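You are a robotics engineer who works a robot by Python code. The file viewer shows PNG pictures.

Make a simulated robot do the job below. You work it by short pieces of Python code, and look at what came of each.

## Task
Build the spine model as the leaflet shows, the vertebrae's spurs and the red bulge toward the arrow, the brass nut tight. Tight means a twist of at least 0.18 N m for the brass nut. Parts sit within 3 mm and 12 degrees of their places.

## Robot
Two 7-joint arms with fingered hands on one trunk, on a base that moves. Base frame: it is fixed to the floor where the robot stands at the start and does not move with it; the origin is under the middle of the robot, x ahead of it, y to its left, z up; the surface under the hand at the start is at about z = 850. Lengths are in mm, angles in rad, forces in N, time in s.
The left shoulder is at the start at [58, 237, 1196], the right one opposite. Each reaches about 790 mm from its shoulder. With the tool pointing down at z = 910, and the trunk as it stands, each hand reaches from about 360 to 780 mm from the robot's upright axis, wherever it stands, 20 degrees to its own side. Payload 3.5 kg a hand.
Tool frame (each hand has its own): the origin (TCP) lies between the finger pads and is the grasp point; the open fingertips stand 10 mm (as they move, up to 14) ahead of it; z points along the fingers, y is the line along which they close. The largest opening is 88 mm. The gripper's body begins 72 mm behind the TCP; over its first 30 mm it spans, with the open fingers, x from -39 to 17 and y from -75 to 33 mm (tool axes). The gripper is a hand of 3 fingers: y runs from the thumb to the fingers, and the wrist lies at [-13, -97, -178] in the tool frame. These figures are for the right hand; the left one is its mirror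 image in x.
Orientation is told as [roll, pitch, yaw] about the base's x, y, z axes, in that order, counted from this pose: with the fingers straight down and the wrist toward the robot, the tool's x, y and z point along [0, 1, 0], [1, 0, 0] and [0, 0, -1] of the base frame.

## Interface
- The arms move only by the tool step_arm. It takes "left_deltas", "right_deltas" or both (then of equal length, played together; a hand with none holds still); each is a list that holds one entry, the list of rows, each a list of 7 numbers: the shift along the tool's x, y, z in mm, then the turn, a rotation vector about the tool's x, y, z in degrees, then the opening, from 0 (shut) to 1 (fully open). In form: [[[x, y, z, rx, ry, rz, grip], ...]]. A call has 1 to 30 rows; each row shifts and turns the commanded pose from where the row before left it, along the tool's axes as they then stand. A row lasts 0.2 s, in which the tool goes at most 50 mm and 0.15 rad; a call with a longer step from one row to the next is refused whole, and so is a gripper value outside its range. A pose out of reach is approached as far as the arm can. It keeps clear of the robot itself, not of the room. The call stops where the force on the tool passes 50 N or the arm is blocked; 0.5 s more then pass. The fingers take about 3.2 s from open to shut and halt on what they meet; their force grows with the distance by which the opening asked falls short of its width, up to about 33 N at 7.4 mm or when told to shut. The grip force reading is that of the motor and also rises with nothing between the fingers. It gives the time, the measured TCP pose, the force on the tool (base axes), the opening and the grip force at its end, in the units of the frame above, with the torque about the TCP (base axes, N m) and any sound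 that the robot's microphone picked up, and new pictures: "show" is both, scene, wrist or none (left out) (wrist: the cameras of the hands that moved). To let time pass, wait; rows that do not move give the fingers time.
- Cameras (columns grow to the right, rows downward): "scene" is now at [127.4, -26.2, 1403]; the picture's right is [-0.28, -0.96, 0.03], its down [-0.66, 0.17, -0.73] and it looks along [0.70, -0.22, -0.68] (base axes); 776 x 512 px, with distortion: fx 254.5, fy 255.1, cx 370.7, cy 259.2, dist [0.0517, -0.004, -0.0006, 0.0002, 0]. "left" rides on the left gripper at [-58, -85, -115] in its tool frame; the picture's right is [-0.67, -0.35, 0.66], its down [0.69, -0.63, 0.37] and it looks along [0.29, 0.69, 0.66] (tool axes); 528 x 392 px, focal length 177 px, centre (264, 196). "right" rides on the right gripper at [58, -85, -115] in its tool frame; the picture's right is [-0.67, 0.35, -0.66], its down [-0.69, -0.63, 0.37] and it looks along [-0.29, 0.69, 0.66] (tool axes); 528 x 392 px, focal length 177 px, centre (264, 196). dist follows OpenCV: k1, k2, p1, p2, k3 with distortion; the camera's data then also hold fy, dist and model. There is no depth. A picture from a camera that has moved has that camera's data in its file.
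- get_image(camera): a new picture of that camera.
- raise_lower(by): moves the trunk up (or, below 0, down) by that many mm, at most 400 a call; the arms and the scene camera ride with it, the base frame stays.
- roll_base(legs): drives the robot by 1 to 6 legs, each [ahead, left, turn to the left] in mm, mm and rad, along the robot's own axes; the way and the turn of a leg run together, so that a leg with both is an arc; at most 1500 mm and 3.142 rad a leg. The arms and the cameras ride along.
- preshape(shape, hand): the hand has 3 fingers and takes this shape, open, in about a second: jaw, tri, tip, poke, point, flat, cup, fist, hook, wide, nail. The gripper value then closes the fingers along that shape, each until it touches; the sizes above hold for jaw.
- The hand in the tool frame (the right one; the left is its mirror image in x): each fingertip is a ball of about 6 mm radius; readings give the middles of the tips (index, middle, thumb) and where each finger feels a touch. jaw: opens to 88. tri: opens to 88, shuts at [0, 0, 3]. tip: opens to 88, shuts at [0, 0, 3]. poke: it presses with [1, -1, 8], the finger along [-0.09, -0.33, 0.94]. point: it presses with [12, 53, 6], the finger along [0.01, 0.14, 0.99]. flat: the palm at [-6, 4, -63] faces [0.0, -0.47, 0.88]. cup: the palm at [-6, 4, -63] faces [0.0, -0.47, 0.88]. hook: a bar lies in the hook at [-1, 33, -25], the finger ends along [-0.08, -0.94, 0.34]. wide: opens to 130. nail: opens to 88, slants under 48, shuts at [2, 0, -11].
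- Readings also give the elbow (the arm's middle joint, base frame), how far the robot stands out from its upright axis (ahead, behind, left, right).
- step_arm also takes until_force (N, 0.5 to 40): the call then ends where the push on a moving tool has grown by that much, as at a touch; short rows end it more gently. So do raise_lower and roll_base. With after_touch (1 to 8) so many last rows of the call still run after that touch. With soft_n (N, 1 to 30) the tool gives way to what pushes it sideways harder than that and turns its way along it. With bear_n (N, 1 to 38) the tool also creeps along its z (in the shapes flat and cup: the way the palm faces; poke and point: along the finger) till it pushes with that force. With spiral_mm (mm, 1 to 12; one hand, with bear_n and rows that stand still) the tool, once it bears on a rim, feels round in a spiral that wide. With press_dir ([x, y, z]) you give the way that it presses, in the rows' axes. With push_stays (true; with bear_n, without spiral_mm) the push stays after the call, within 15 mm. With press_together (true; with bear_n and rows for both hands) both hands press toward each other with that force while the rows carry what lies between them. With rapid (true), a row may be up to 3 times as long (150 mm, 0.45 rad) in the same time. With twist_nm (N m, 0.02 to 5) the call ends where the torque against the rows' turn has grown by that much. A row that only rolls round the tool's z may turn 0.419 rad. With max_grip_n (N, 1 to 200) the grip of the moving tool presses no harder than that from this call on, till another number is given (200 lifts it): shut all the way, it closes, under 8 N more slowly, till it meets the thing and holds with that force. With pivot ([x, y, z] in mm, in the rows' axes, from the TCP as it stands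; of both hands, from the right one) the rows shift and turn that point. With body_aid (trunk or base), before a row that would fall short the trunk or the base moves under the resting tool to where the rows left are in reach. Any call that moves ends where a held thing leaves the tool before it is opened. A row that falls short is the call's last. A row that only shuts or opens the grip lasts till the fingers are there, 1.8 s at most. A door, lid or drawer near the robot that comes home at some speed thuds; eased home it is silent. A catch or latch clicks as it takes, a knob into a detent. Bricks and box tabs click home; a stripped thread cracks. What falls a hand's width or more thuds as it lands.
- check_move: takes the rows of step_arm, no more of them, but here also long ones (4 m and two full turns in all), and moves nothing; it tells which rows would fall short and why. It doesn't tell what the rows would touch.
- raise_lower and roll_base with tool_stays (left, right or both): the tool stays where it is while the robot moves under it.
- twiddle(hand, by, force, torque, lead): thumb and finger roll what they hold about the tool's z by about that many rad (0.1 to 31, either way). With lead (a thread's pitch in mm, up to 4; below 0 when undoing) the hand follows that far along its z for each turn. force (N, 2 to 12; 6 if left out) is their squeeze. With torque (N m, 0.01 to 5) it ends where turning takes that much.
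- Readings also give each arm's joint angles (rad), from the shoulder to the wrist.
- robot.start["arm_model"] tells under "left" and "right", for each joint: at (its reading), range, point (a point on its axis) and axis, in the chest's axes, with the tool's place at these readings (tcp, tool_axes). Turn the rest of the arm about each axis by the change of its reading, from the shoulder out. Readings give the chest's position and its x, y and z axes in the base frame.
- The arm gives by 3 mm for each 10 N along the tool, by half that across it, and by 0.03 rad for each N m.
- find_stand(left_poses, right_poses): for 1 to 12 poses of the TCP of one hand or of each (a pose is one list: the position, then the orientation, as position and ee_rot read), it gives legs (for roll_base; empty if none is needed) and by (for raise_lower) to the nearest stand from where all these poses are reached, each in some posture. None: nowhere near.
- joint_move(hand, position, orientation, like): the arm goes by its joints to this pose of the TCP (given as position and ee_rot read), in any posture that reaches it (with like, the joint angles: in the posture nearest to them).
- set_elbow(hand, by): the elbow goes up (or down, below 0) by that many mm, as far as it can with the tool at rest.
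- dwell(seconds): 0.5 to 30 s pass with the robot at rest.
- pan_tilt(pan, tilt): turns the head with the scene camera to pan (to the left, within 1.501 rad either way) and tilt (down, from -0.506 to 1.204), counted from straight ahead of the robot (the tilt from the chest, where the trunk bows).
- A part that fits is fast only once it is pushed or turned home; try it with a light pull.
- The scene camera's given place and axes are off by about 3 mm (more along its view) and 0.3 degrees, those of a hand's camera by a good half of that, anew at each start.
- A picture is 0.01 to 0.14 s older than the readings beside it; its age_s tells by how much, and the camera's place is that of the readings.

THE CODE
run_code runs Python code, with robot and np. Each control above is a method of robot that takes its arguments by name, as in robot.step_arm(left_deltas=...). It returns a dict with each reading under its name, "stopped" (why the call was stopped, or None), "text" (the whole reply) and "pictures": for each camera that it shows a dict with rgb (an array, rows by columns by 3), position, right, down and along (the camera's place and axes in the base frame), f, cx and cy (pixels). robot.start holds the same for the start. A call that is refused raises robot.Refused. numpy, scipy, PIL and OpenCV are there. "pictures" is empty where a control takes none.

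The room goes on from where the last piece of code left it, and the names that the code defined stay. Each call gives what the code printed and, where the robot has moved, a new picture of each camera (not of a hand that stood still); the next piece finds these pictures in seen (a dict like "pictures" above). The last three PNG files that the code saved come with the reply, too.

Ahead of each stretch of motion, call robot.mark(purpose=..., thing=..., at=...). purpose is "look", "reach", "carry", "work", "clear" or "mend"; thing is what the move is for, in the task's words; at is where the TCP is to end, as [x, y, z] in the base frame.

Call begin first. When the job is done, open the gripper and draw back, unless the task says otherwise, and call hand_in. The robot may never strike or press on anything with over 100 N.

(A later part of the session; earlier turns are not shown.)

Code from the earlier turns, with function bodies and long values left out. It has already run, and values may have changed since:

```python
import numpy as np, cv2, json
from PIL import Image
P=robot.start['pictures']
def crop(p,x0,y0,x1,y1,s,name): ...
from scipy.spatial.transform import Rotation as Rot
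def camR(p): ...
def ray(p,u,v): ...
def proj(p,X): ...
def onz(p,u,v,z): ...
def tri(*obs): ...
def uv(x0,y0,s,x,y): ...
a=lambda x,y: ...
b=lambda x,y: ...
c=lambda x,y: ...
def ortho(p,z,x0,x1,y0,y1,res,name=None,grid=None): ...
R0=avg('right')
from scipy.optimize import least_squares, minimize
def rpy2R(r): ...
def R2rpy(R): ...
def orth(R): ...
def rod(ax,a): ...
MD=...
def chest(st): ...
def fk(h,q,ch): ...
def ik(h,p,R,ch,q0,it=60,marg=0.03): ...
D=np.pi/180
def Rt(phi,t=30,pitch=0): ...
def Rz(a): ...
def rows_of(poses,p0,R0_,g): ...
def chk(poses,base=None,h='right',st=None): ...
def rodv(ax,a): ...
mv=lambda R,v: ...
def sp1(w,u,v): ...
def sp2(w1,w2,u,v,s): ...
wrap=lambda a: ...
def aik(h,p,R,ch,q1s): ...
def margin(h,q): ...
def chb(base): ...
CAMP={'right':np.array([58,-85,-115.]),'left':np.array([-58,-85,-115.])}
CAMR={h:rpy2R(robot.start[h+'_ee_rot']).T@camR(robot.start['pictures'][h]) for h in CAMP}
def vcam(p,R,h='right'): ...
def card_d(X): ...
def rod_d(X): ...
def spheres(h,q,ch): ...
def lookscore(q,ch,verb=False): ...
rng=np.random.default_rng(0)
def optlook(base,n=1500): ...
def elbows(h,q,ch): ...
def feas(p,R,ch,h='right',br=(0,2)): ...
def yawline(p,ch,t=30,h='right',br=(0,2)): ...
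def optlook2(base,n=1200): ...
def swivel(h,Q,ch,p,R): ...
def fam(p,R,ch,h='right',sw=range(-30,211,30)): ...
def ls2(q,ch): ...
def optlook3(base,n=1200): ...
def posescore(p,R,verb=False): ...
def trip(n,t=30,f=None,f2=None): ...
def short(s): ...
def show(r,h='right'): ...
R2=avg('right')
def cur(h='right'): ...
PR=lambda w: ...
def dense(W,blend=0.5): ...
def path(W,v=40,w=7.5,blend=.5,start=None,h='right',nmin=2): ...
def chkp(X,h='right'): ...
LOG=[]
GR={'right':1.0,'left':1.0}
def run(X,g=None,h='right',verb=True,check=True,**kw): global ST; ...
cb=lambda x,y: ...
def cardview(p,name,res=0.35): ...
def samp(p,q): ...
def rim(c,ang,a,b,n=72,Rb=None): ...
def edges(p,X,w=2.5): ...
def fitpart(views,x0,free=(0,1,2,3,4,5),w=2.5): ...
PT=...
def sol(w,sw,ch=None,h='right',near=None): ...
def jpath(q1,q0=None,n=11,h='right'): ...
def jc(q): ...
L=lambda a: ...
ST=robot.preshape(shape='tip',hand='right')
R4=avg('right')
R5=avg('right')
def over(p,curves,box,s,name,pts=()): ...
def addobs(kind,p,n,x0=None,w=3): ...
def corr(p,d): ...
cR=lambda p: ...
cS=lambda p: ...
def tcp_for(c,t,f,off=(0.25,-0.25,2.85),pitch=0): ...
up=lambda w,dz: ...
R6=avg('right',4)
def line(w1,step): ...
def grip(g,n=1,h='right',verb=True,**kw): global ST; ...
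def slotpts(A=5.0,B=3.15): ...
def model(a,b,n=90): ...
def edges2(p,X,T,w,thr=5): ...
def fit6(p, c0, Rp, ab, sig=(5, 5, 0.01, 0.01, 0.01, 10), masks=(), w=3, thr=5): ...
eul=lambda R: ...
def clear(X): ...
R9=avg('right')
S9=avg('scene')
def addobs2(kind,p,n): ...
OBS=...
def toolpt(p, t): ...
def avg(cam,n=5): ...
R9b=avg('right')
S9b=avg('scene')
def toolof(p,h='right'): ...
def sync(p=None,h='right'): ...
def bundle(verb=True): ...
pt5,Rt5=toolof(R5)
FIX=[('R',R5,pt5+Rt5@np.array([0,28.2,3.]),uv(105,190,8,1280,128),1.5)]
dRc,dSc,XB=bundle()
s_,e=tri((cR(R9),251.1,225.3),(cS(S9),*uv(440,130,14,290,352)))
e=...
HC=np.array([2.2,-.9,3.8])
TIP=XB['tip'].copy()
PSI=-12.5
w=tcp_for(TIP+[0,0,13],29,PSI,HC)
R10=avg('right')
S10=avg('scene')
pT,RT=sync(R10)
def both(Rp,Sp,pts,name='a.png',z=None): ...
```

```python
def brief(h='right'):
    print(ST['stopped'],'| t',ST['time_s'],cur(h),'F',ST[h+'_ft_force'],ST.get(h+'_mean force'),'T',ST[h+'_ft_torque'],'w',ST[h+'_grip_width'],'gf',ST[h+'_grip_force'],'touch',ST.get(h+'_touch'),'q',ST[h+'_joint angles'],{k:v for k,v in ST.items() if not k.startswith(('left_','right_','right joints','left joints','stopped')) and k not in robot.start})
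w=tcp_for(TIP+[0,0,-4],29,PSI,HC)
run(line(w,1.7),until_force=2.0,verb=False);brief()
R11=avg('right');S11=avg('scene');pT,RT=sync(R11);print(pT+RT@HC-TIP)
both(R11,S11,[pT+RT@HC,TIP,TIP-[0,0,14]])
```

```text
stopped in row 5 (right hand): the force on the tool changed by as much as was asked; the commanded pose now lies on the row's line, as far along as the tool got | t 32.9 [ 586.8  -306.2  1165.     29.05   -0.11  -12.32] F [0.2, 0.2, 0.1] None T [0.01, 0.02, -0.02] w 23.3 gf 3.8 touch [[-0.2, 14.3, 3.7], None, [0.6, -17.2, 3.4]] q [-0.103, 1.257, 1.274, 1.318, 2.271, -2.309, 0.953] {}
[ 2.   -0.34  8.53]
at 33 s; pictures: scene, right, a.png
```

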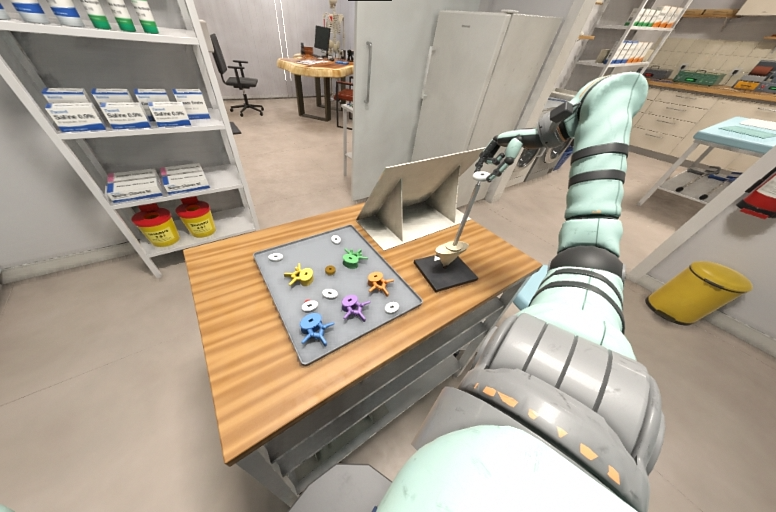

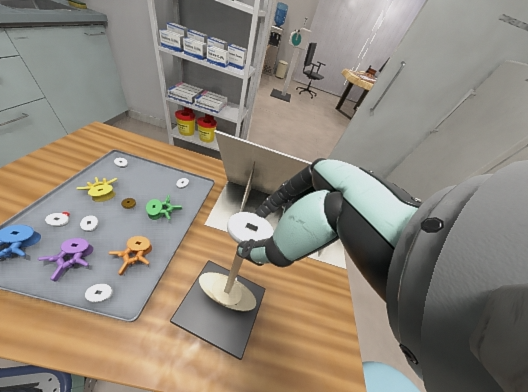

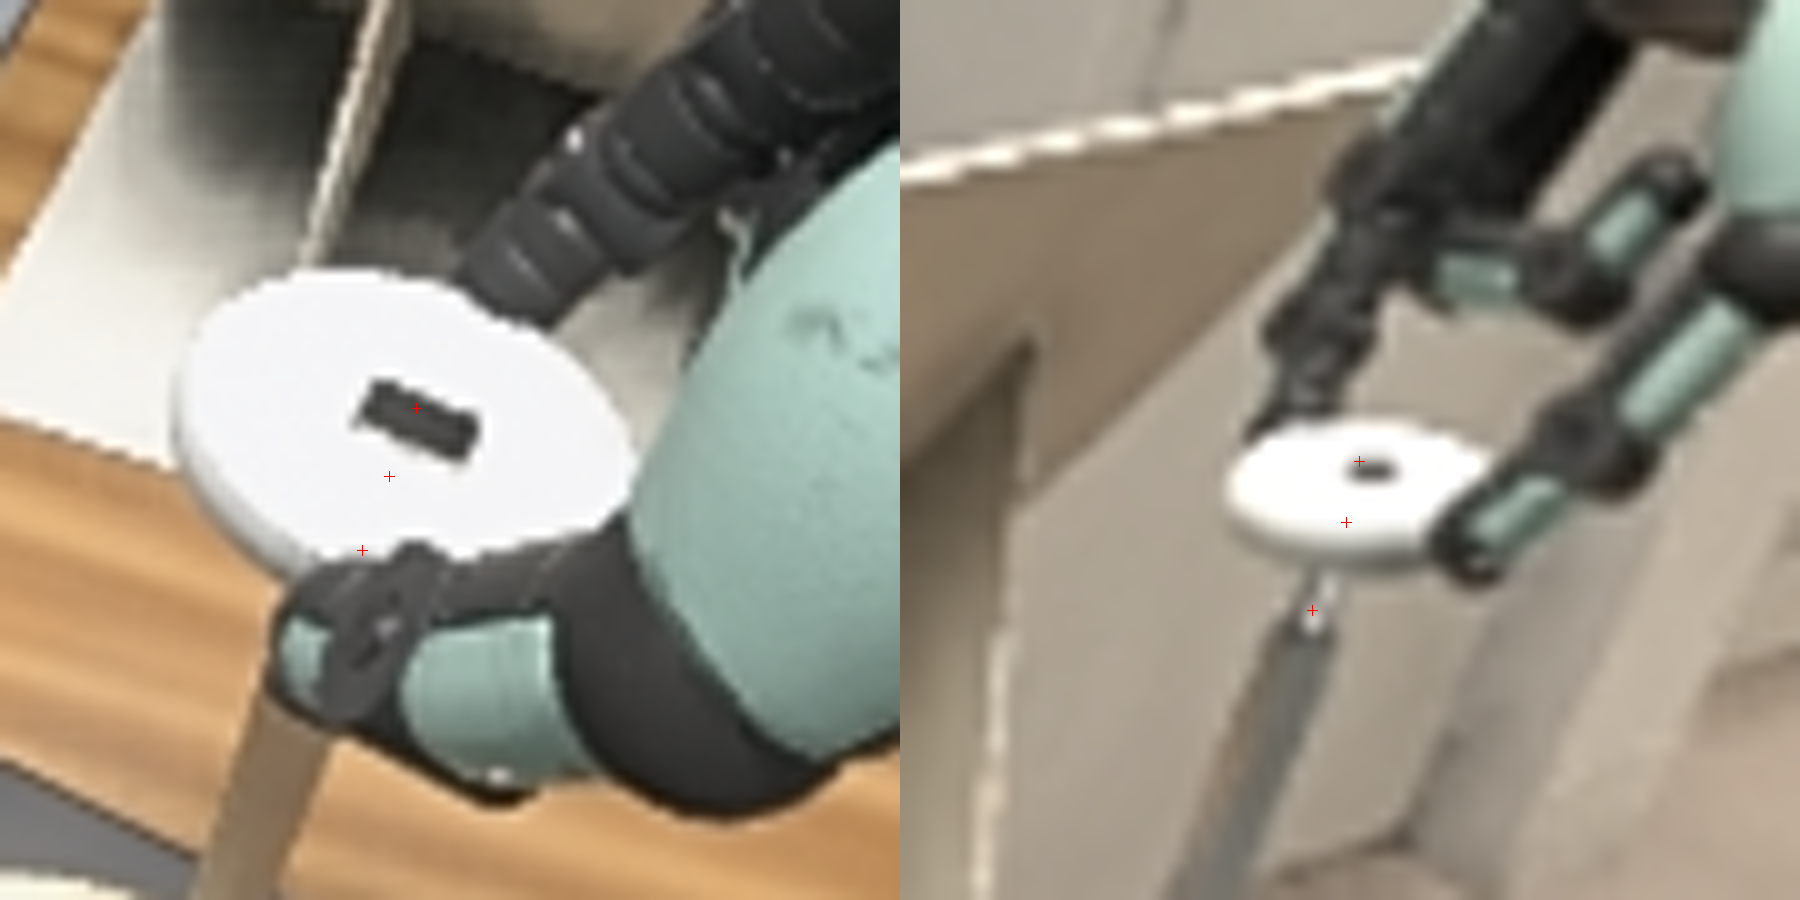

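```python
for s in LOG[-3:]:print(s['chest position'],s['chest axes'][0],s['right_joint angles'],s['right_fingertips'])
print(S10['position'],S11['position'])
c0=cur()
X=[c0+[-.8,.15,0,0,0,0],c0+[-1.6,.3,0,0,0,0],c0+[-1.6,.3,-.3,0,0,0]]+[c0+[-1.6,.3,-1.-1.2*i,0,0,0] for i in range(10)]
run(np.array(X),until_force=2.5,verb=False);brief()
R11=avg('right');S11=avg('scene');pT,RT=sync(R11);print(pT+RT@HC-TIP,ST['right_fingertips'])
both(R11,S11,[pT+RT@HC,TIP,TIP-[0,0,14]])
```

```text
[161.4, 275.3, 1189.4] [0.9641, 0.2466, -0.0986] [0.035, 1.37, 1.079, 1.248, 2.213, -2.183, 0.949] [[-0.7, 17.8, 4.0], [-6.2, -3.2, -46.8], [1.7, -20.8, 2.9]]
[161.1, 275.2, 1189.9] [0.9641, 0.2466, -0.098] [-0.105, 1.269, 1.279, 1.314, 2.281, -2.314, 0.963] [[-0.7, 17.8, 4.0], [-7.5, -3.4, -46.5], [0.6, -20.7, 3.2]]
[161.0, 275.2, 1189.9] [0.9641, 0.2467, -0.0979] [-0.103, 1.257, 1.274, 1.318, 2.271, -2.309, 0.953] [[0.1, 17.3, 3.9], [-7.5, -3.4, -46.5], [-1.0, -21.3, 3.1]]
[ 272.7  235.9 1403.7] [ 272.6  236.  1403.7]
None | t 35.9 [ 586.1  -307.   1153.6    29.05   -0.23  -12.32] F [0.0, 0.4, 0.0] None T [0.0, 0.05, -0.02] w 22.8 gf 2.9 touch [[0.4, 15.0, 4.0], None, [0.4, -16.3, 2.6]] q [-0.105, 1.225, 1.274, 1.34, 2.255, -2.3, 0.939] {}
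[ 0.97 -0.18 -3.23] [[0.0, 18.1, 4.2], [-7.5, -3.4, -46.5], [-0.3, -21.3, 3.0]]
at 36 s; pictures: scene, right, a.png
```

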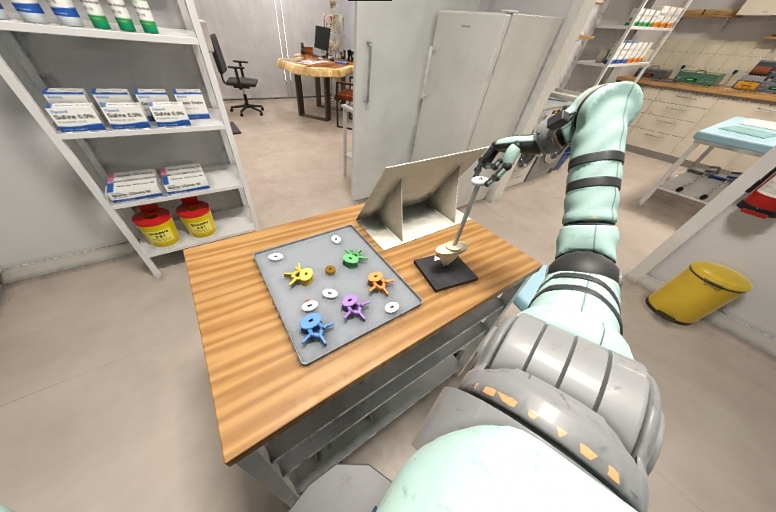

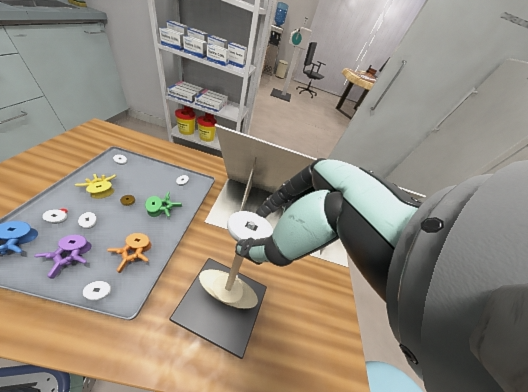

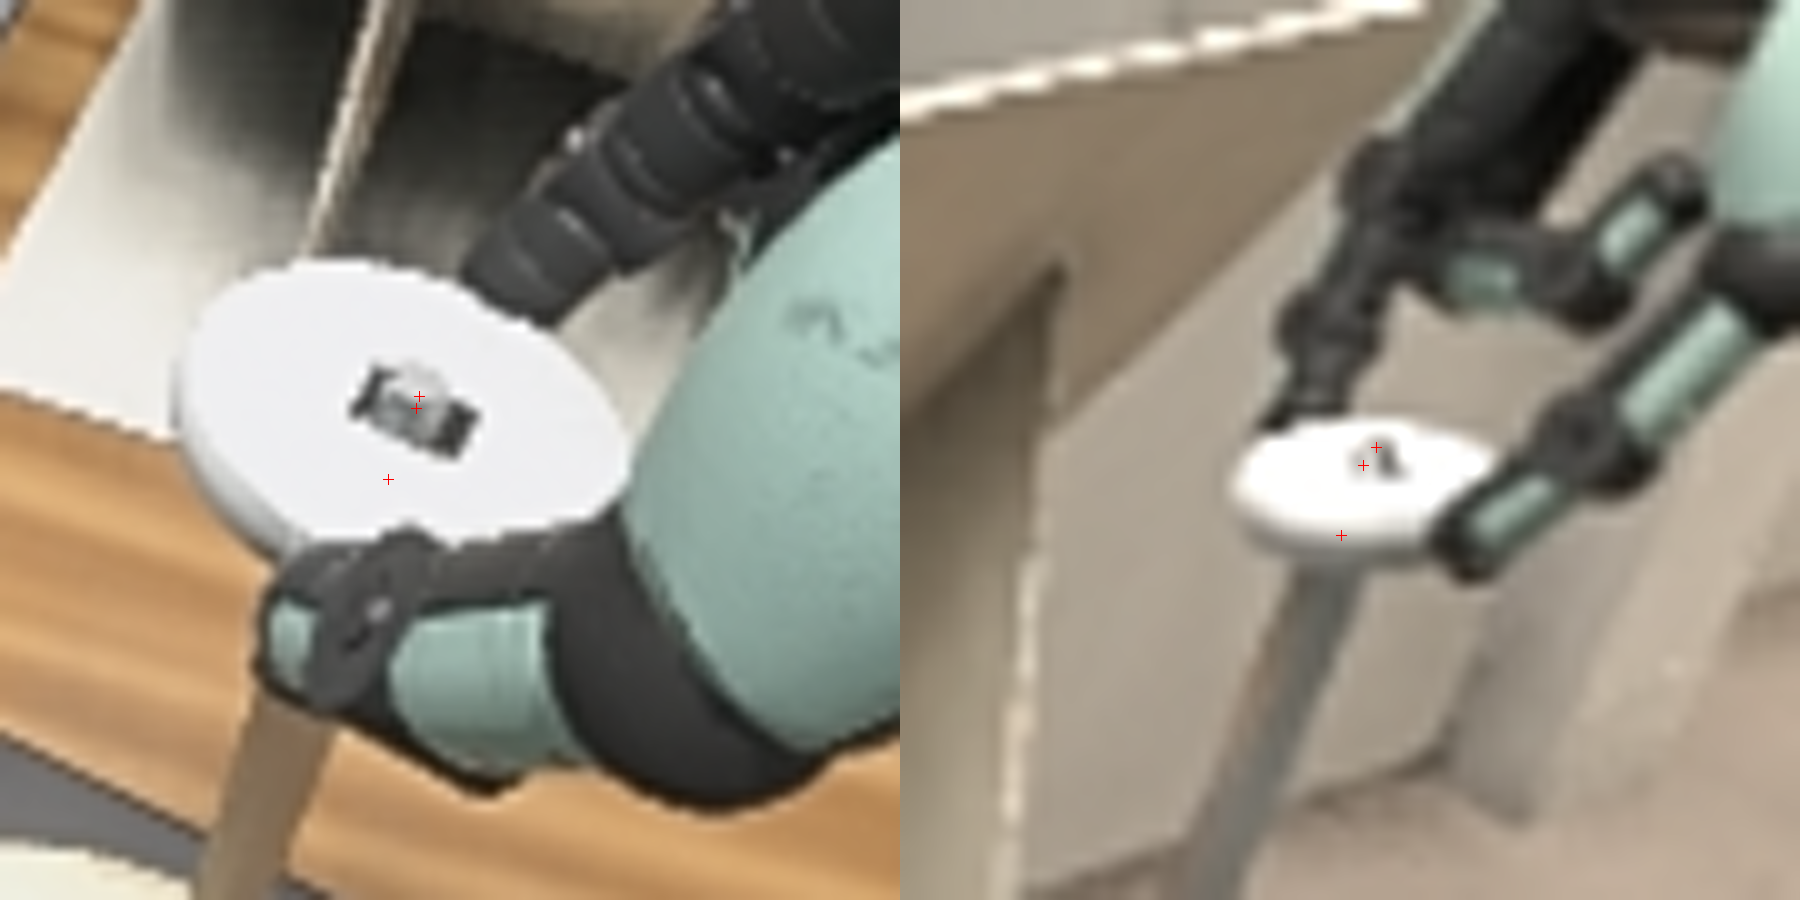

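```python
OBS.append(('R',R11,'tip',uv(210,185,10,418,387)))
c0=cur()
X=[up(c0,-z) for z in np.r_[np.arange(2,18,2),np.arange(20,86,5)]]
run(np.array(X),until_force=3,verb=False);brief()
R12=avg('right');S12=avg('scene');pT,RT=sync(R12);print(pT+RT@HC-TIP,ST['right_fingertips'])
crop(S12,440,130,540,260,7,'a.png');over(cR(R12),[],(200,80,360,260),5,'b.png',[TIP,pT+RT@HC])
```

```text
None | t 40.6 [ 586.2  -306.6  1069.2    29.16   -0.23  -12.32] F [0.0, 0.2, 0.8] None T [-0.02, 0.01, 0.06] w 22.8 gf 3.0 touch [[0.5, 13.6, 4.2], None, [-0.2, -16.0, 3.3]] q [-0.04, 1.007, 1.248, 1.422, 2.091, -2.257, 0.798] {}
[  0.23   0.83 -88.98] [[0.0, 18.1, 4.2], [-7.5, -3.4, -46.5], [-0.3, -21.3, 3.0]]
at 41 s; pictures: scene, right, a.png, b.png
```

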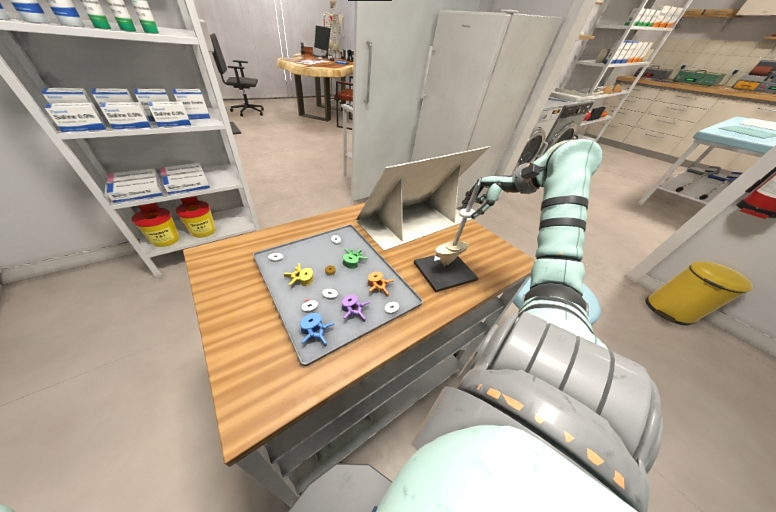

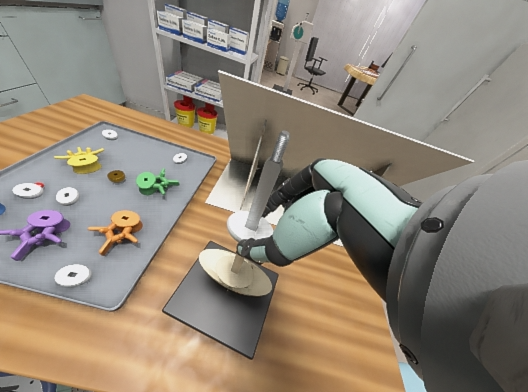

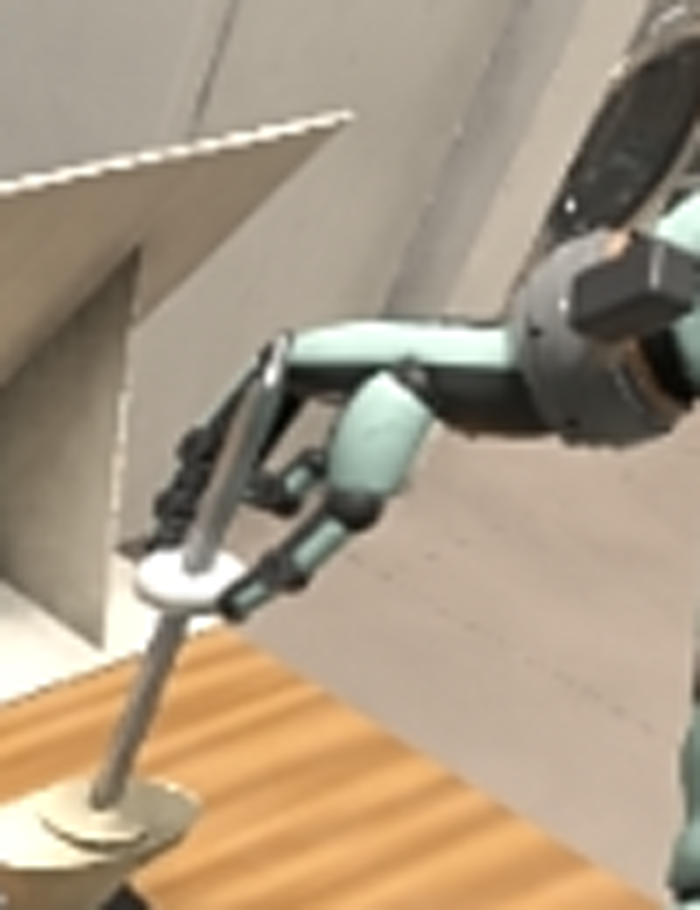

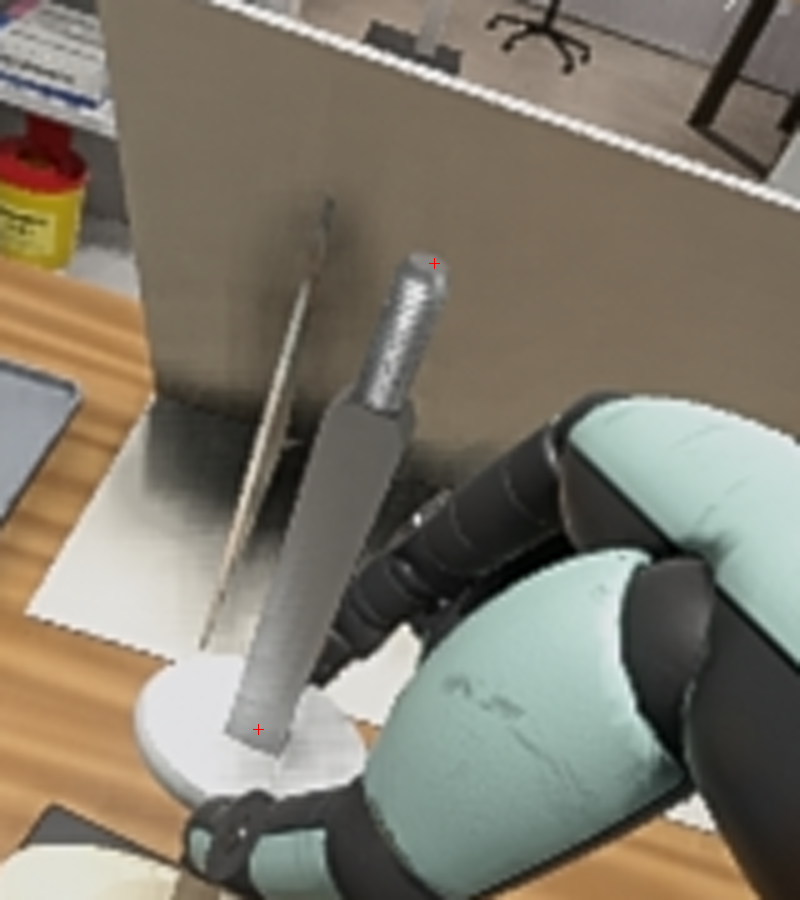

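```python
OBS.append(('R',R12,'tip',uv(200,80,5,428,263)))
c0=cur()
zs=np.r_[np.arange(c0[2]-5,974,-5),np.arange(972,961,-1.5)]
X=[np.r_[c0[:2],z,c0[3:]] for z in zs];print(len(X))
run(np.array(X),until_force=2.5,verb=False);brief()
R13=avg('right');S13=avg('scene');pT,RT=sync(R13);print(pT+RT@HC,ST['right_fingertips'])
both(R13,S13,[pT+RT@HC])
```

```text
26
stopped in row 25 (right hand): the force on the tool changed by as much as was asked; the commanded pose now lies on the row's line, as far along as the tool got | t 46.1 [ 585.3  -307.4   968.2    29.05   -0.11  -12.32] F [0.1, -0.1, 1.1] None T [-0.04, 0.01, 0.0] w 24.8 gf 3.6 touch [[1.8, 14.0, 4.1], None, [0.8, -15.8, 3.4]] q [0.068, 0.778, 1.279, 1.396, 1.848, -2.218, 0.546] {}
[ 586.04 -304.29  964.86] [[-0.4, 17.9, 3.1], [-7.5, -3.4, -46.5], [-0.3, -21.3, 3.0]]
at 46 s; pictures: scene, right, a.png
```

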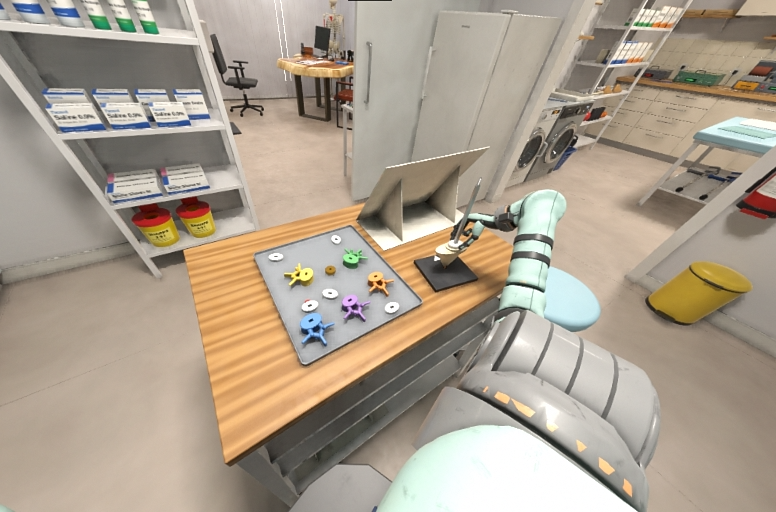

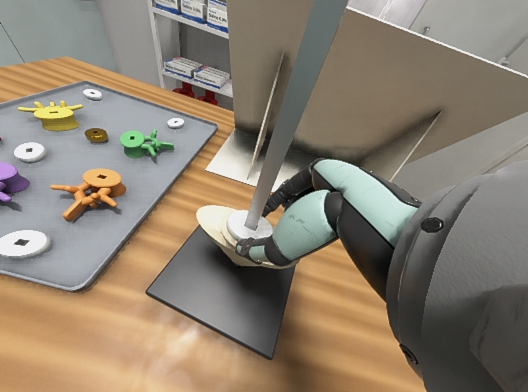

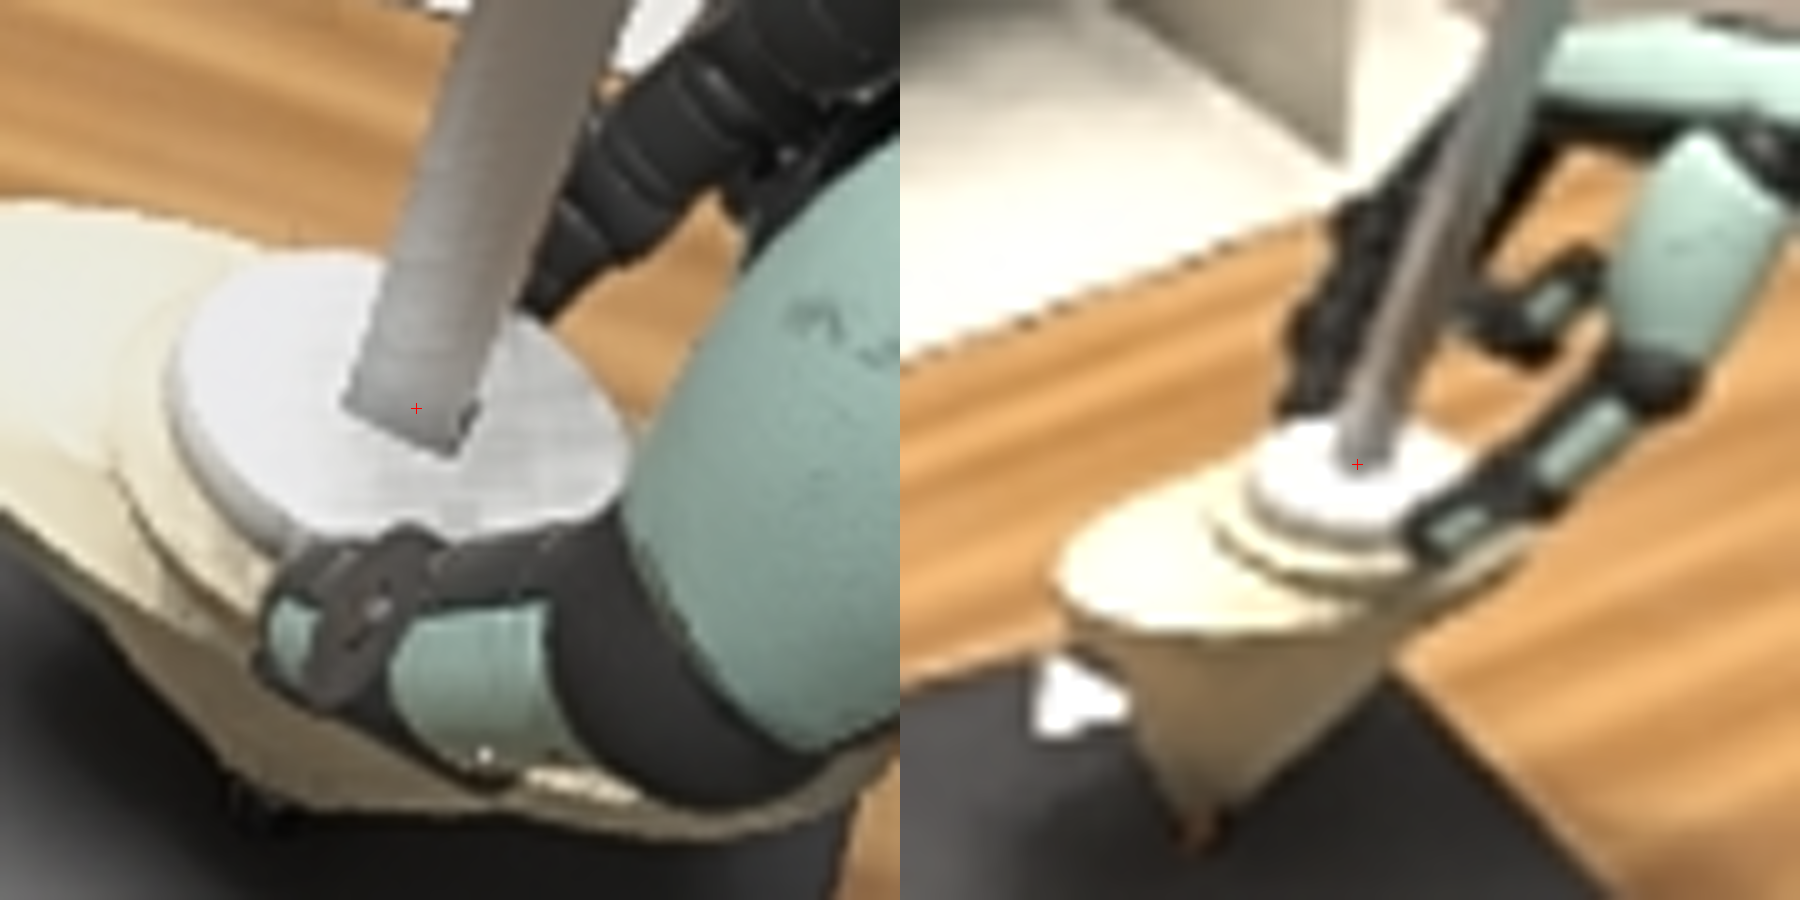

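```python
for n in['dA','dB','dR','green','yellow','orange','purple']:addobs2('R',R12,n)
dRc,dSc,XB=bundle(False);print(dRc,XB['tip'],XB['blue'],XB['dR']);TIP=XB['tip'].copy();ROD=TIP[:2].copy()
for n,vs in dict(blue=[R2],purple=[R2,R9,R12],orange=[R2,R9,R13],yellow=[R2,R9,R13],green=[R9,R13,R4]).items():
    for p in vs:print(n,fitpart([cR(p)],list(XB[n])+PT[n][3:],(0,1,3,4,5)))
c0=cur()
for t,pi in[(20,0),(30,0),(40,0),(30,-8),(40,-8)]:
    W=[c0+[-5,-25,230,0,0,0],[610,-80,1190,t,pi,25],[618,122,1000,t,pi,93],[618,122,870,t,pi,93]]
    X1=path(W,v=110,w=22)
    X2=path([[618,122,1000,t,pi,93],[640,-60,1190,t,pi,-20],[586,-303,1200,t,pi,-102.5]],v=110,w=25,start=W[-1])
    X3=[[586,-303,z,t,pi,-102.5] for z in(1150,1080,980)]
    X=np.vstack([X1,X2,X3]);print(t,pi,len(X1),len(X2),short(chkp(X)),[round(feas(*PR(x),chest(ST))[0],2) for x in(W[-1],X2[-1],X3[-1])])
```

```text
[-0.43  2.59 -0.32 -0.27  0.04  0.09] [ 585.73 -302.93 1154.47] [617.71 122.55 878.77] [670.29 103.34 862.63]
blue (array([617.91, 122.5 , 878.77, 183.65,  24.92,  18.24]), np.float64(0.18899397503425072))
purple (array([621.63,  15.36, 878.74, 184.62,  21.94,  15.17]), np.float64(0.10258512416545083))
purple (array([621.14,  13.69, 878.74, 183.47,  22.37,  15.38]), np.float64(0.11519953803655536))
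purple (array([621.05,  15.08, 878.74, 180.84,  22.6 ,  15.31]), np.float64(0.18059789653972588))
orange (array([656.45, -88.86, 878.89, 178.49,  23.3 ,  16.37]), np.float64(0.10568383725995611))
orange (array([656.03, -90.3 , 878.89, 176.22,  22.97,  16.18]), np.float64(0.10009457508913386))
orange (array([656.01, -91.58, 878.89, 173.97,  23.64,  16.66]), np.float64(0.11209596875679617))
yellow (array([761.62,  72.02, 878.63,  49.74,  24.3 ,  17.37]), np.float64(0.10348070804869178))
yellow (array([760.91,  70.53, 878.63,  49.11,  24.28,  18.04]), np.float64(0.09583182725750718))
yellow (array([763.06,  70.47, 878.63,  62.36,  24.59,  22.04]), np.float64(0.292227987673013))
green (array([754.58, -67.71, 878.81, -59.9 ,  25.21,  17.75]), np.float64(0.09745400622626998))
green (array([754.43, -68.57, 878.81, -58.5 ,  25.78,  17.45]), np.float64(0.11005684119530254))
green (array([756.62, -65.79, 878.81, -60.64,  25.16,  17.88]), np.float64(0.10258243762742689))
20 0 10 11 ok [np.float64(0.59), np.float64(0.67), np.float64(0.54)]
30 0 10 11 ok [np.float64(0.45), np.float64(0.55), np.float64(0.47)]
40 0 10 11 ok [np.float64(0.27), np.float64(0.44), np.float64(0.41)]
30 -8 10 11 ok [np.float64(0.35), np.float64(0.49), np.float64(0.45)]
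40 -8 10 11 row 7, 8 (row 7: joint 5 at its end; short by 10.0 mm and 0.052  [np.float64(0.28), np.float64(0.39), np.float64(0.39)]
at 46 s; pictures: scene
```

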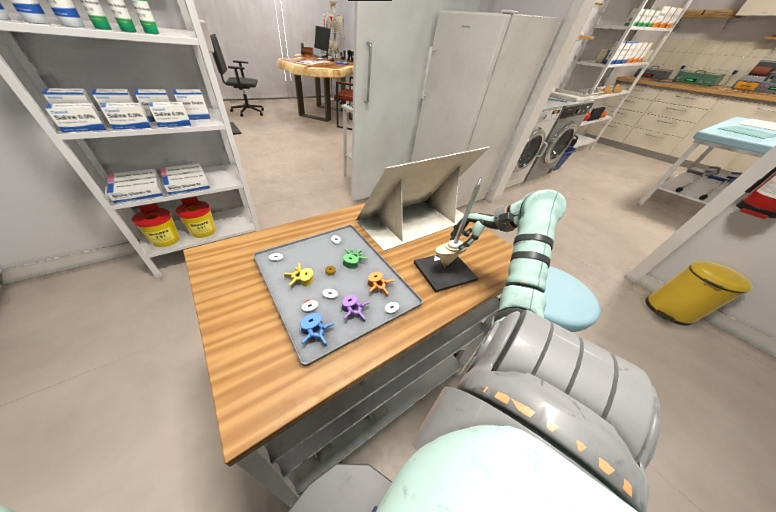

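```python
def handpts(w):
    w=w/2+6;out=[]
    for chain in([(0,w,3,7),(3,w+10,-22,9),(6,max(w+8,42),-50,10),(6,20,-80,13)],[(-9,w,3,7),(-10,w+10,-22,9),(-12,max(w+8,42),-50,10),(-12,20,-80,13)],[(-8,-3,-42,8),(-10,30,-30,9)],
                 [(0,-w,3,8),(0,-w-3,-20,9),(3,-max(w,32),-45,12),(6,-25,-75,16)],[(-5,10,-85,22),(-12,-45,-115,40),(-13,-97,-178,60)],[(58,-85,-115,25),(20,-90,-140,15)]):
        ch_=np.array(chain,float)
        for a_,b_ in zip(ch_[:-1],ch_[1:]):out+=[a_+(b_-a_)*s for s in np.linspace(0,1,4)]
    return np.array(out)
def clear(X,w=50,extra=(),verb=False):
    X=np.vstack([cur(),X]) if verb!='nostart' else np.array(X);H=handpts(w)
    if len(extra):H=np.vstack([H,extra])
    out=[]
    for a_,b_ in zip(X[:-1],X[1:]):
        m=np.full(3,1e9)
        for s in(.33,.67,1):
            p,R=PR(a_+(b_-a_)*s);Y=p+H[:,:3]@R.T;m=np.minimum(m,[(card_d(Y)-H[:,3]).min(),(rod_d(Y)-H[:,3]-4).min(),(Y[:,2]-H[:,3]).min()])
        out.append(m)
    out=np.round(out).astype(int);print('card',out[:,0].min(),'rod',list(map(int,out[:,1])),'low',list(map(int,out[:,2])))
wb=tcp_for([617.8,122.5,866.5],25,93.6,(-1,0,3))
c0=cur()
X=path([c0+[-4,-18,35,0,0,0],c0+[-10,-25,270,-2,0,5],np.r_[610,60,1170,25,0,70],up(wb,42)],blend=[.5,.3,.5],v=45,w=8)
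print(len(X),chkp(X));clear(X,55)
```

```text
22 right hand would fall short: row 13 (row 13: joint 5 at its end (1 is at the shoulder); short by 19.0 mm and 0.07 rad; another posture of the arm reaches the last pose; with body_aid the robot looks for a place from which the rows are in reach)
card 166 rod [21, 23, 26, 29, 30, 29, 34, 47, 71, 94, 113, 126, 139, 150, 166, 187, 210, 229, 245, 262, 278, 289] low [957, 976, 1009, 1054, 1099, 1143, 1183, 1204, 1204, 1197, 1190, 1182, 1171, 1156, 1135, 1106, 1070, 1028, 985, 942, 913, 898]
at 46 s; pictures: scene
```

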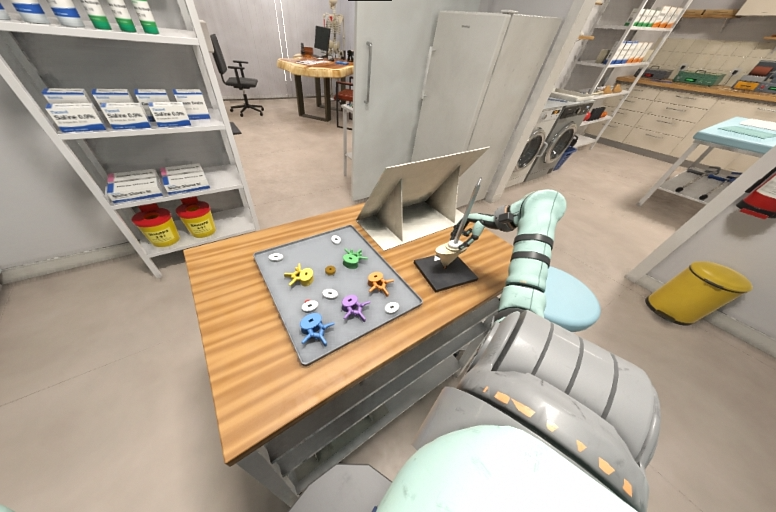

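```python
def emu(X,q=None,start=None,h='right',ch=None,Wt=np.ones(7)):
    ch=ch or chest(ST);q=np.array(ST[h+'_joint angles'] if q is None else q,float);start=cur(h) if start is None else np.array(start,float)
    m=MD[h];lo=m['rng'][:,0]+.02;hi=m['rng'][:,1]-.02;off=fk(h,q,ch)[0]-start[:3];Q=[];E=[];prev=start
    for x in np.array(X,float):
        ns=int(max(2,np.ceil(max(np.linalg.norm(x[:3]-prev[:3])/20,abs(x[3:]-prev[3:]).max()/4))))
        for s in list(np.arange(1,ns+1)/ns)+[1]:
            p,R=PR(prev+(x-prev)*s);pp,RR,pts,axs=fk(h,q,ch)
            e=np.r_[(p+off-pp)/300,Rot.from_matrix(R@RR.T).as_rotvec()];J=np.vstack([np.cross(axs,pp-pts).T/300,axs.T])*Wt
            for _ in range(2):
                dq=Wt*(J.T@np.linalg.solve(J@J.T+1e-3*np.eye(6),e));blk=((q<=lo)&(dq<0))|((q>=hi)&(dq>0))
                if not blk.any():break
                J[:,blk]=0
            q=np.clip(q+dq*min(1,.4/abs(dq).max()),lo,hi)
        Q.append(q);E.append(np.linalg.norm(e));prev=x
    return np.array(Q),np.array(E)
s8=LOG[4];st8=np.r_[s8['right_position'],np.array(s8['right_ee_rot'])/D]
Xo=path([up(st8,110),[720,-80,1170,30,0,-35],[640,-285,1192,30,0,-12]],v=35,start=st8)
print(emu(Xo,s8['right_joint angles'],st8)[0][-1],LOG[5]['right_joint angles'])
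s8=LOG[8];st8=np.r_[s8['right_position'],np.array(s8['right_ee_rot'])/D]
print(emu([cur()],s8['right_joint angles'],st8)[0][-1],ST['right_joint angles'])
Q,E=emu(X);print(np.c_[Q,E])
```

```text
[ 0.06  1.38  1.06  1.2   2.22 -2.19  0.93] [0.035, 1.37, 1.079, 1.248, 2.213, -2.183, 0.949]
[ 0.07  0.78  1.28  1.4   1.86 -2.23  0.55] [0.068, 0.778, 1.279, 1.396, 1.848, -2.218, 0.546]
[[ 0.06  0.82  1.28  1.37  1.88 -2.23  0.57  0.  ]
 [ 0.03  0.9   1.28  1.34  1.95 -2.26  0.62  0.  ]
 [-0.01  1.01  1.27  1.32  2.06 -2.3   0.7   0.  ]
 [-0.05  1.13  1.27  1.27  2.17 -2.32  0.77  0.  ]
 [-0.09  1.25  1.28  1.21  2.27 -2.35  0.82  0.  ]
 [-0.12  1.38  1.29  1.12  2.37 -2.39  0.85  0.  ]
 [-0.17  1.45  1.27  1.13  2.54 -2.42  0.89  0.  ]
 [-0.18  1.46  1.21  1.22  2.67 -2.42  0.9   0.  ]
 [-0.16  1.45  1.14  1.32  2.75 -2.39  0.88  0.  ]
 [-0.12  1.44  1.04  1.42  2.81 -2.34  0.85  0.  ]
 [-0.09  1.46  0.94  1.51  2.84 -2.25  0.77  0.01]
 [-0.01  1.46  0.8   1.59  2.84 -2.17  0.7   0.02]
 [ 0.21  1.42  0.58  1.65  2.84 -2.18  0.7   0.04]
 [ 0.35  1.37  0.42  1.71  2.84 -2.17  0.66  0.03]
 [ 0.44  1.37  0.24  1.74  2.84 -2.09  0.54  0.01]
 [ 0.55  1.28  0.09  1.76  2.81 -2.11  0.49  0.  ]
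 [ 0.59  1.17 -0.01  1.76  2.75 -2.13  0.44  0.  ]
 [ 0.59  1.06 -0.06  1.74  2.68 -2.17  0.37  0.  ]
 [ 0.57  0.96 -0.1   1.71  2.61 -2.2   0.29  0.  ]
 [ 0.55  0.87 -0.14  1.65  2.53 -2.24  0.2   0.  ]
 [ 0.55  0.8  -0.16  1.59  2.48 -2.27  0.13  0.  ]
 [ 0.54  0.77 -0.17  1.56  2.45 -2.28  0.1   0.  ]]
at 46 s; pictures: none, as the robot has not moved
```

```python
def plen(W,start,blend,v=45,w=8):
    X=dense([start]+list(W),blend);Rs=Rot.from_euler('xyz',X[:,3:6]*D)
    dl=np.linalg.norm(np.diff(X[:,:3],axis=0),axis=1);da=(Rs[:-1].inv()*Rs[1:]).magnitude()/D
    return np.hypot(dl/v,da/w).sum()
def optpath(W,free,blend,tail=(),start=None,q=None,wopen=55,extra=(),rodmin=25,n=250,goal=None,mg=.18,v=45,w=8,skip=(0,0),ch=None):
    start=cur() if start is None else np.array(start,float);W=np.array(W,float);H=handpts(wopen);ch=ch or chest(ST)
    if len(extra):H=np.vstack([H,extra])
    def cost(W):
        X=path(W,v=v,w=w,blend=blend,start=start);XA=np.vstack([X,tail]) if len(tail) else X
        Q,E=emu(XA,q,start,ch=ch);m=margin('right',Q);c=plen(W,start,blend)+40*np.maximum(0,mg-m).sum()+300*E[E>.004].sum()+10*np.maximum(0,.55-Q[:,3]).sum()
        c+=10*np.maximum(0,abs(np.diff(Q[:len(X)],axis=0))-.3).sum()
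        for i,x in enumerate(X):
            p,R=PR(x);Y=p+H[:,:3]@R.T;c+=.5*max(0,45-(card_d(Y)-H[:,3]).min())
            if skip[0]<=i<len(X)-skip[1]:c+=.5*max(0,rodmin-(rod_d(Y)-H[:,3]-4).min())
        if goal:c+=goal(Q,len(X))
        return c,X,Q,E
    best=cost(W)
    for i in range(n):
        W2=W.copy();k=rng.choice(list(free));W2[k]+=rng.normal(0,1,6)*np.array(free[k])*rng.choice([.3,1]);c2=cost(W2)
        if c2[0]<best[0]:W,best=W2,c2
    print('cost %.1f rows %d minmargin %.2f err %.3f'%(best[0],len(best[1]),margin('right',best[2]).min(),best[3].max()));print(np.round(W))
    return W,best[1],best[2]
FR=[30,40,30,5,5,10]
W,X,Q=optpath([c0+[-4,-18,35,0,0,0],c0+[-10,-25,270,-2,0,5],np.r_[610,60,1130,25,0,55],up(wb,42)],{1:[8,8,15,3,3,5],2:FR},[.5,.3,.5],tail=[wb],skip=(3,0))
print(Q[-1]);clear(X,55)
Xout=X
wr=np.r_[586,-303,1185,25,0,-102.5]
VX=np.array([[0,0,0,27],[25,0,-10,22],[55,0,-25,8],[30,38,-13,8],[30,-38,-13,8]],float);VX[:,2]*=-1
W2,X2,Q2=optpath([up(wb,90),[640,-20,1150,25,0,-20],up(wr,45),wr],{1:FR,2:[8,8,8,1,1,3]},.5,tail=[up(wr,-z) for z in(30,100,205)],start=wb,q=Q[-1],extra=VX,rodmin=5,skip=(0,2))
print(Q2[-8:])
```

```text
cost 21.7 rows 20 minmargin 0.21 err 0.003
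[[ 582. -326. 1002.   29.   -0.  -12.]
 [ 582. -333. 1208.   24.   -1.    0.]
 [ 607.  -14. 1024.   26.   -1.   56.]
 [ 618.  123.  912.   25.    0.   94.]]
[ 0.49  0.52  0.04  1.49  2.41 -2.62  0.22]
card 118 rod [21, 23, 26, 29, 31, 26, 23, 29, 34, 31, 31, 30, 37, 63, 100, 142, 183, 224, 260, 283] low [957, 975, 1007, 1050, 1093, 1135, 1161, 1145, 1123, 1102, 1080, 1058, 1036, 1013, 989, 966, 943, 921, 906, 898]
cost 38.8 rows 28 minmargin 0.10 err 0.003
[[ 618.  123.  960.   25.    0.   94.]
 [ 551. -196. 1149.   29.    5.  -49.]
 [ 579. -304. 1210.   25.    1.  -93.]
 [ 586. -303. 1185.   25.    0. -102.]]
[[-0.67  1.32  1.38  2.01  1.88 -2.27  2.42]
 [-0.74  1.39  1.39  1.94  1.87 -2.31  2.55]
 [-0.8   1.46  1.39  1.88  1.88 -2.36  2.69]
 [-0.86  1.49  1.36  1.87  1.88 -2.38  2.82]
 [-0.88  1.51  1.35  1.87  1.88 -2.38  2.89]
 [-0.87  1.47  1.26  1.92  1.79 -2.29  2.88]
 [-0.83  1.4   1.04  1.99  1.59 -2.1   2.87]
 [-0.76  1.36  0.66  1.98  1.28 -1.82  2.91]]
at 46 s; pictures: none, as the robot has not moved
```

```python
def optpath(W,free,blend,tail=(),start=None,q=None,wopen=55,extra=(),rodmin=25,n=250,goal=None,mg=.18,v=45,w=8,skip=(0,0),ch=None,lowmin=None):
    start=cur() if start is None else np.array(start,float);W=np.array(W,float);H=handpts(wopen);ch=ch or chest(ST)
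    H[:,3]+=np.where(H[:,2]<-100,22,0)
    if len(extra):H=np.vstack([H,extra])
    sg=np.linspace(0,1,6)[:,None]
    def cost(W):
        X=path(W,v=v,w=w,blend=blend,start=start);XA=np.vstack([X,tail]) if len(tail) else X
        Q,E=emu(XA,q,start,ch=ch);m=margin('right',Q);c=plen(W,start,blend)+40*np.maximum(0,mg-m).sum()+300*E[E>.004].sum()+10*np.maximum(0,.55-Q[:,3]).sum()
        c+=10*np.maximum(0,abs(np.diff(Q[:len(X)],axis=0))-.3).sum();EL=elbows('right',Q,ch)@ch[1].T+ch[0]
        for i,x in enumerate(X):
            p,R=PR(x);Y=np.vstack([p+H[:,:3]@R.T,EL[i]+sg*(p+R@[-13,-97,-178]-EL[i])]);r=np.r_[H[:,3],np.full(6,75)]
            c+=.5*max(0,35-(card_d(Y)-r).min())
            if skip[0]<=i<len(X)-skip[1]:c+=.5*max(0,rodmin-(rod_d(Y)-r-4).min())
            if lowmin and min(np.linalg.norm(x[:2]-start[:2]),np.linalg.norm(x[:2]-X[-1,:2]))>25:c+=.5*max(0,lowmin-x[2])
        if goal:c+=goal(Q,len(X))
        return c,X,Q,E
    best=cost(W)
    for i in range(n):
        W2=W.copy();k=rng.choice(list(free));W2[k]+=rng.normal(0,1,6)*np.array(free[k])*rng.choice([.3,1]);c2=cost(W2)
        if c2[0]<best[0]:W,best=W2,c2
    print('cost %.1f rows %d minmargin %.2f err %.3f'%(best[0],len(best[1]),margin('right',best[2]).min(),best[3].max()));print(np.round(W))
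    return W,best[1],best[2]
W,X,Q=optpath([c0+[-4,-18,35,0,0,0],c0+[-10,-25,270,-2,0,5],np.r_[610,60,1130,25,0,55],up(wb,42)],{1:[8,8,15,3,3,5],2:FR},[.5,.3,.5],tail=[wb],skip=(3,0),lowmin=945)
print(Q[-1]);clear(X,55);print(chkp(X))
```

```text
cost 22.2 rows 21 minmargin 0.19 err 0.003
[[ 582. -326. 1002.   29.   -0.  -12.]
 [ 574. -331. 1227.   26.    3.    0.]
 [ 602.  -19. 1040.   23.   -1.   49.]
 [ 618.  123.  912.   25.    0.   94.]]
[ 0.49  0.53  0.04  1.49  2.4  -2.6   0.21]
card 132 rod [21, 23, 27, 28, 26, 25, 22, 27, 45, 48, 49, 51, 51, 61, 85, 119, 155, 191, 228, 262, 284] low [957, 975, 1007, 1049, 1091, 1133, 1168, 1167, 1147, 1125, 1103, 1081, 1058, 1035, 1010, 986, 964, 942, 920, 905, 898]
every row is in reach
at 46 s; pictures: scene
```

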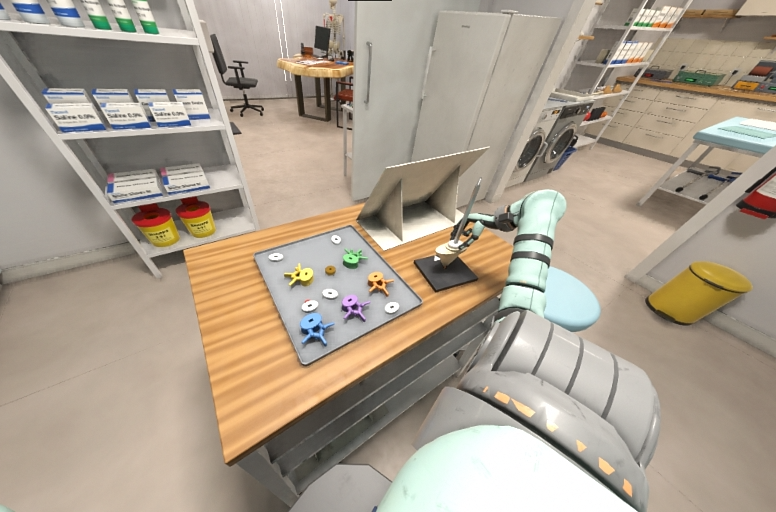

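```python
W[1][:3]=[574,-335,1243]
robot.mark(purpose='clear',thing='first plain disc',at=L(cur()[:3]))
grip(.55,verb=False);brief();sync()
X=path(W,blend=[.5,.3,.5],v=42,w=7.5);clear(X,60)
robot.mark(purpose='reach',thing='blue vertebra',at=L(wb[:3]))
if run(X,g=np.clip(np.linspace(.6,1.2,len(X)),0,1),verb=False):
    brief()
    ST=robot.preshape(shape='jaw',hand='right');GR['right']=1.
    R14=avg('right');S14=avg('scene');sync(R14)
    c_,R_,e,U=fit6(cR(R14),XB['blue'],Rz(183.6*D),(25.3,18.3));print(c_,eul(R_),e,fitpart([cR(R14)],list(c_)+[183.6,25.3,18.3],(0,1,3,4,5)))
    over(cR(R14),[U],(140,150,330,330),6,'a.png');crop(S14,410,170,500,290,7,'b.png')
```

```text
None | t 47.5 [ 585.4  -307.5   967.8    29.05   -0.11  -12.32] F [-0.5, 0.1, -0.7] [-0.04, 0.22, 0.5] T [0.0, 0.02, 0.0] w 49.6 gf 0.0 touch None q [0.068, 0.778, 1.279, 1.398, 1.848, -2.218, 0.545] {}
card 132 rod [22, 25, 29, 31, 30, 30, 29, 35, 43, 56, 54, 55, 53, 54, 65, 89, 122, 158, 193, 229, 263, 284] low [957, 974, 1005, 1046, 1087, 1128, 1168, 1189, 1169, 1147, 1125, 1103, 1080, 1057, 1033, 1009, 985, 963, 941, 920, 905, 898]
None | t 53.0 [618.6  122.8  910.2   25.1    0.34  93.62] F [0.3, -0.1, -0.2] None T [-0.01, 0.03, 0.01] w 80.2 gf 0.0 touch None q [0.534, 0.698, -0.087, 1.562, 2.47, -2.417, 0.19] {}
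[617.42 123.17 878.77] [  0.    -0.   178.44] (0.21, 94) (array([617.17, 122.83, 878.77, 179.11,  25.87,  17.52]), np.float64(0.18209039037368363))
at 54 s; pictures: scene, right, a.png, b.png
```

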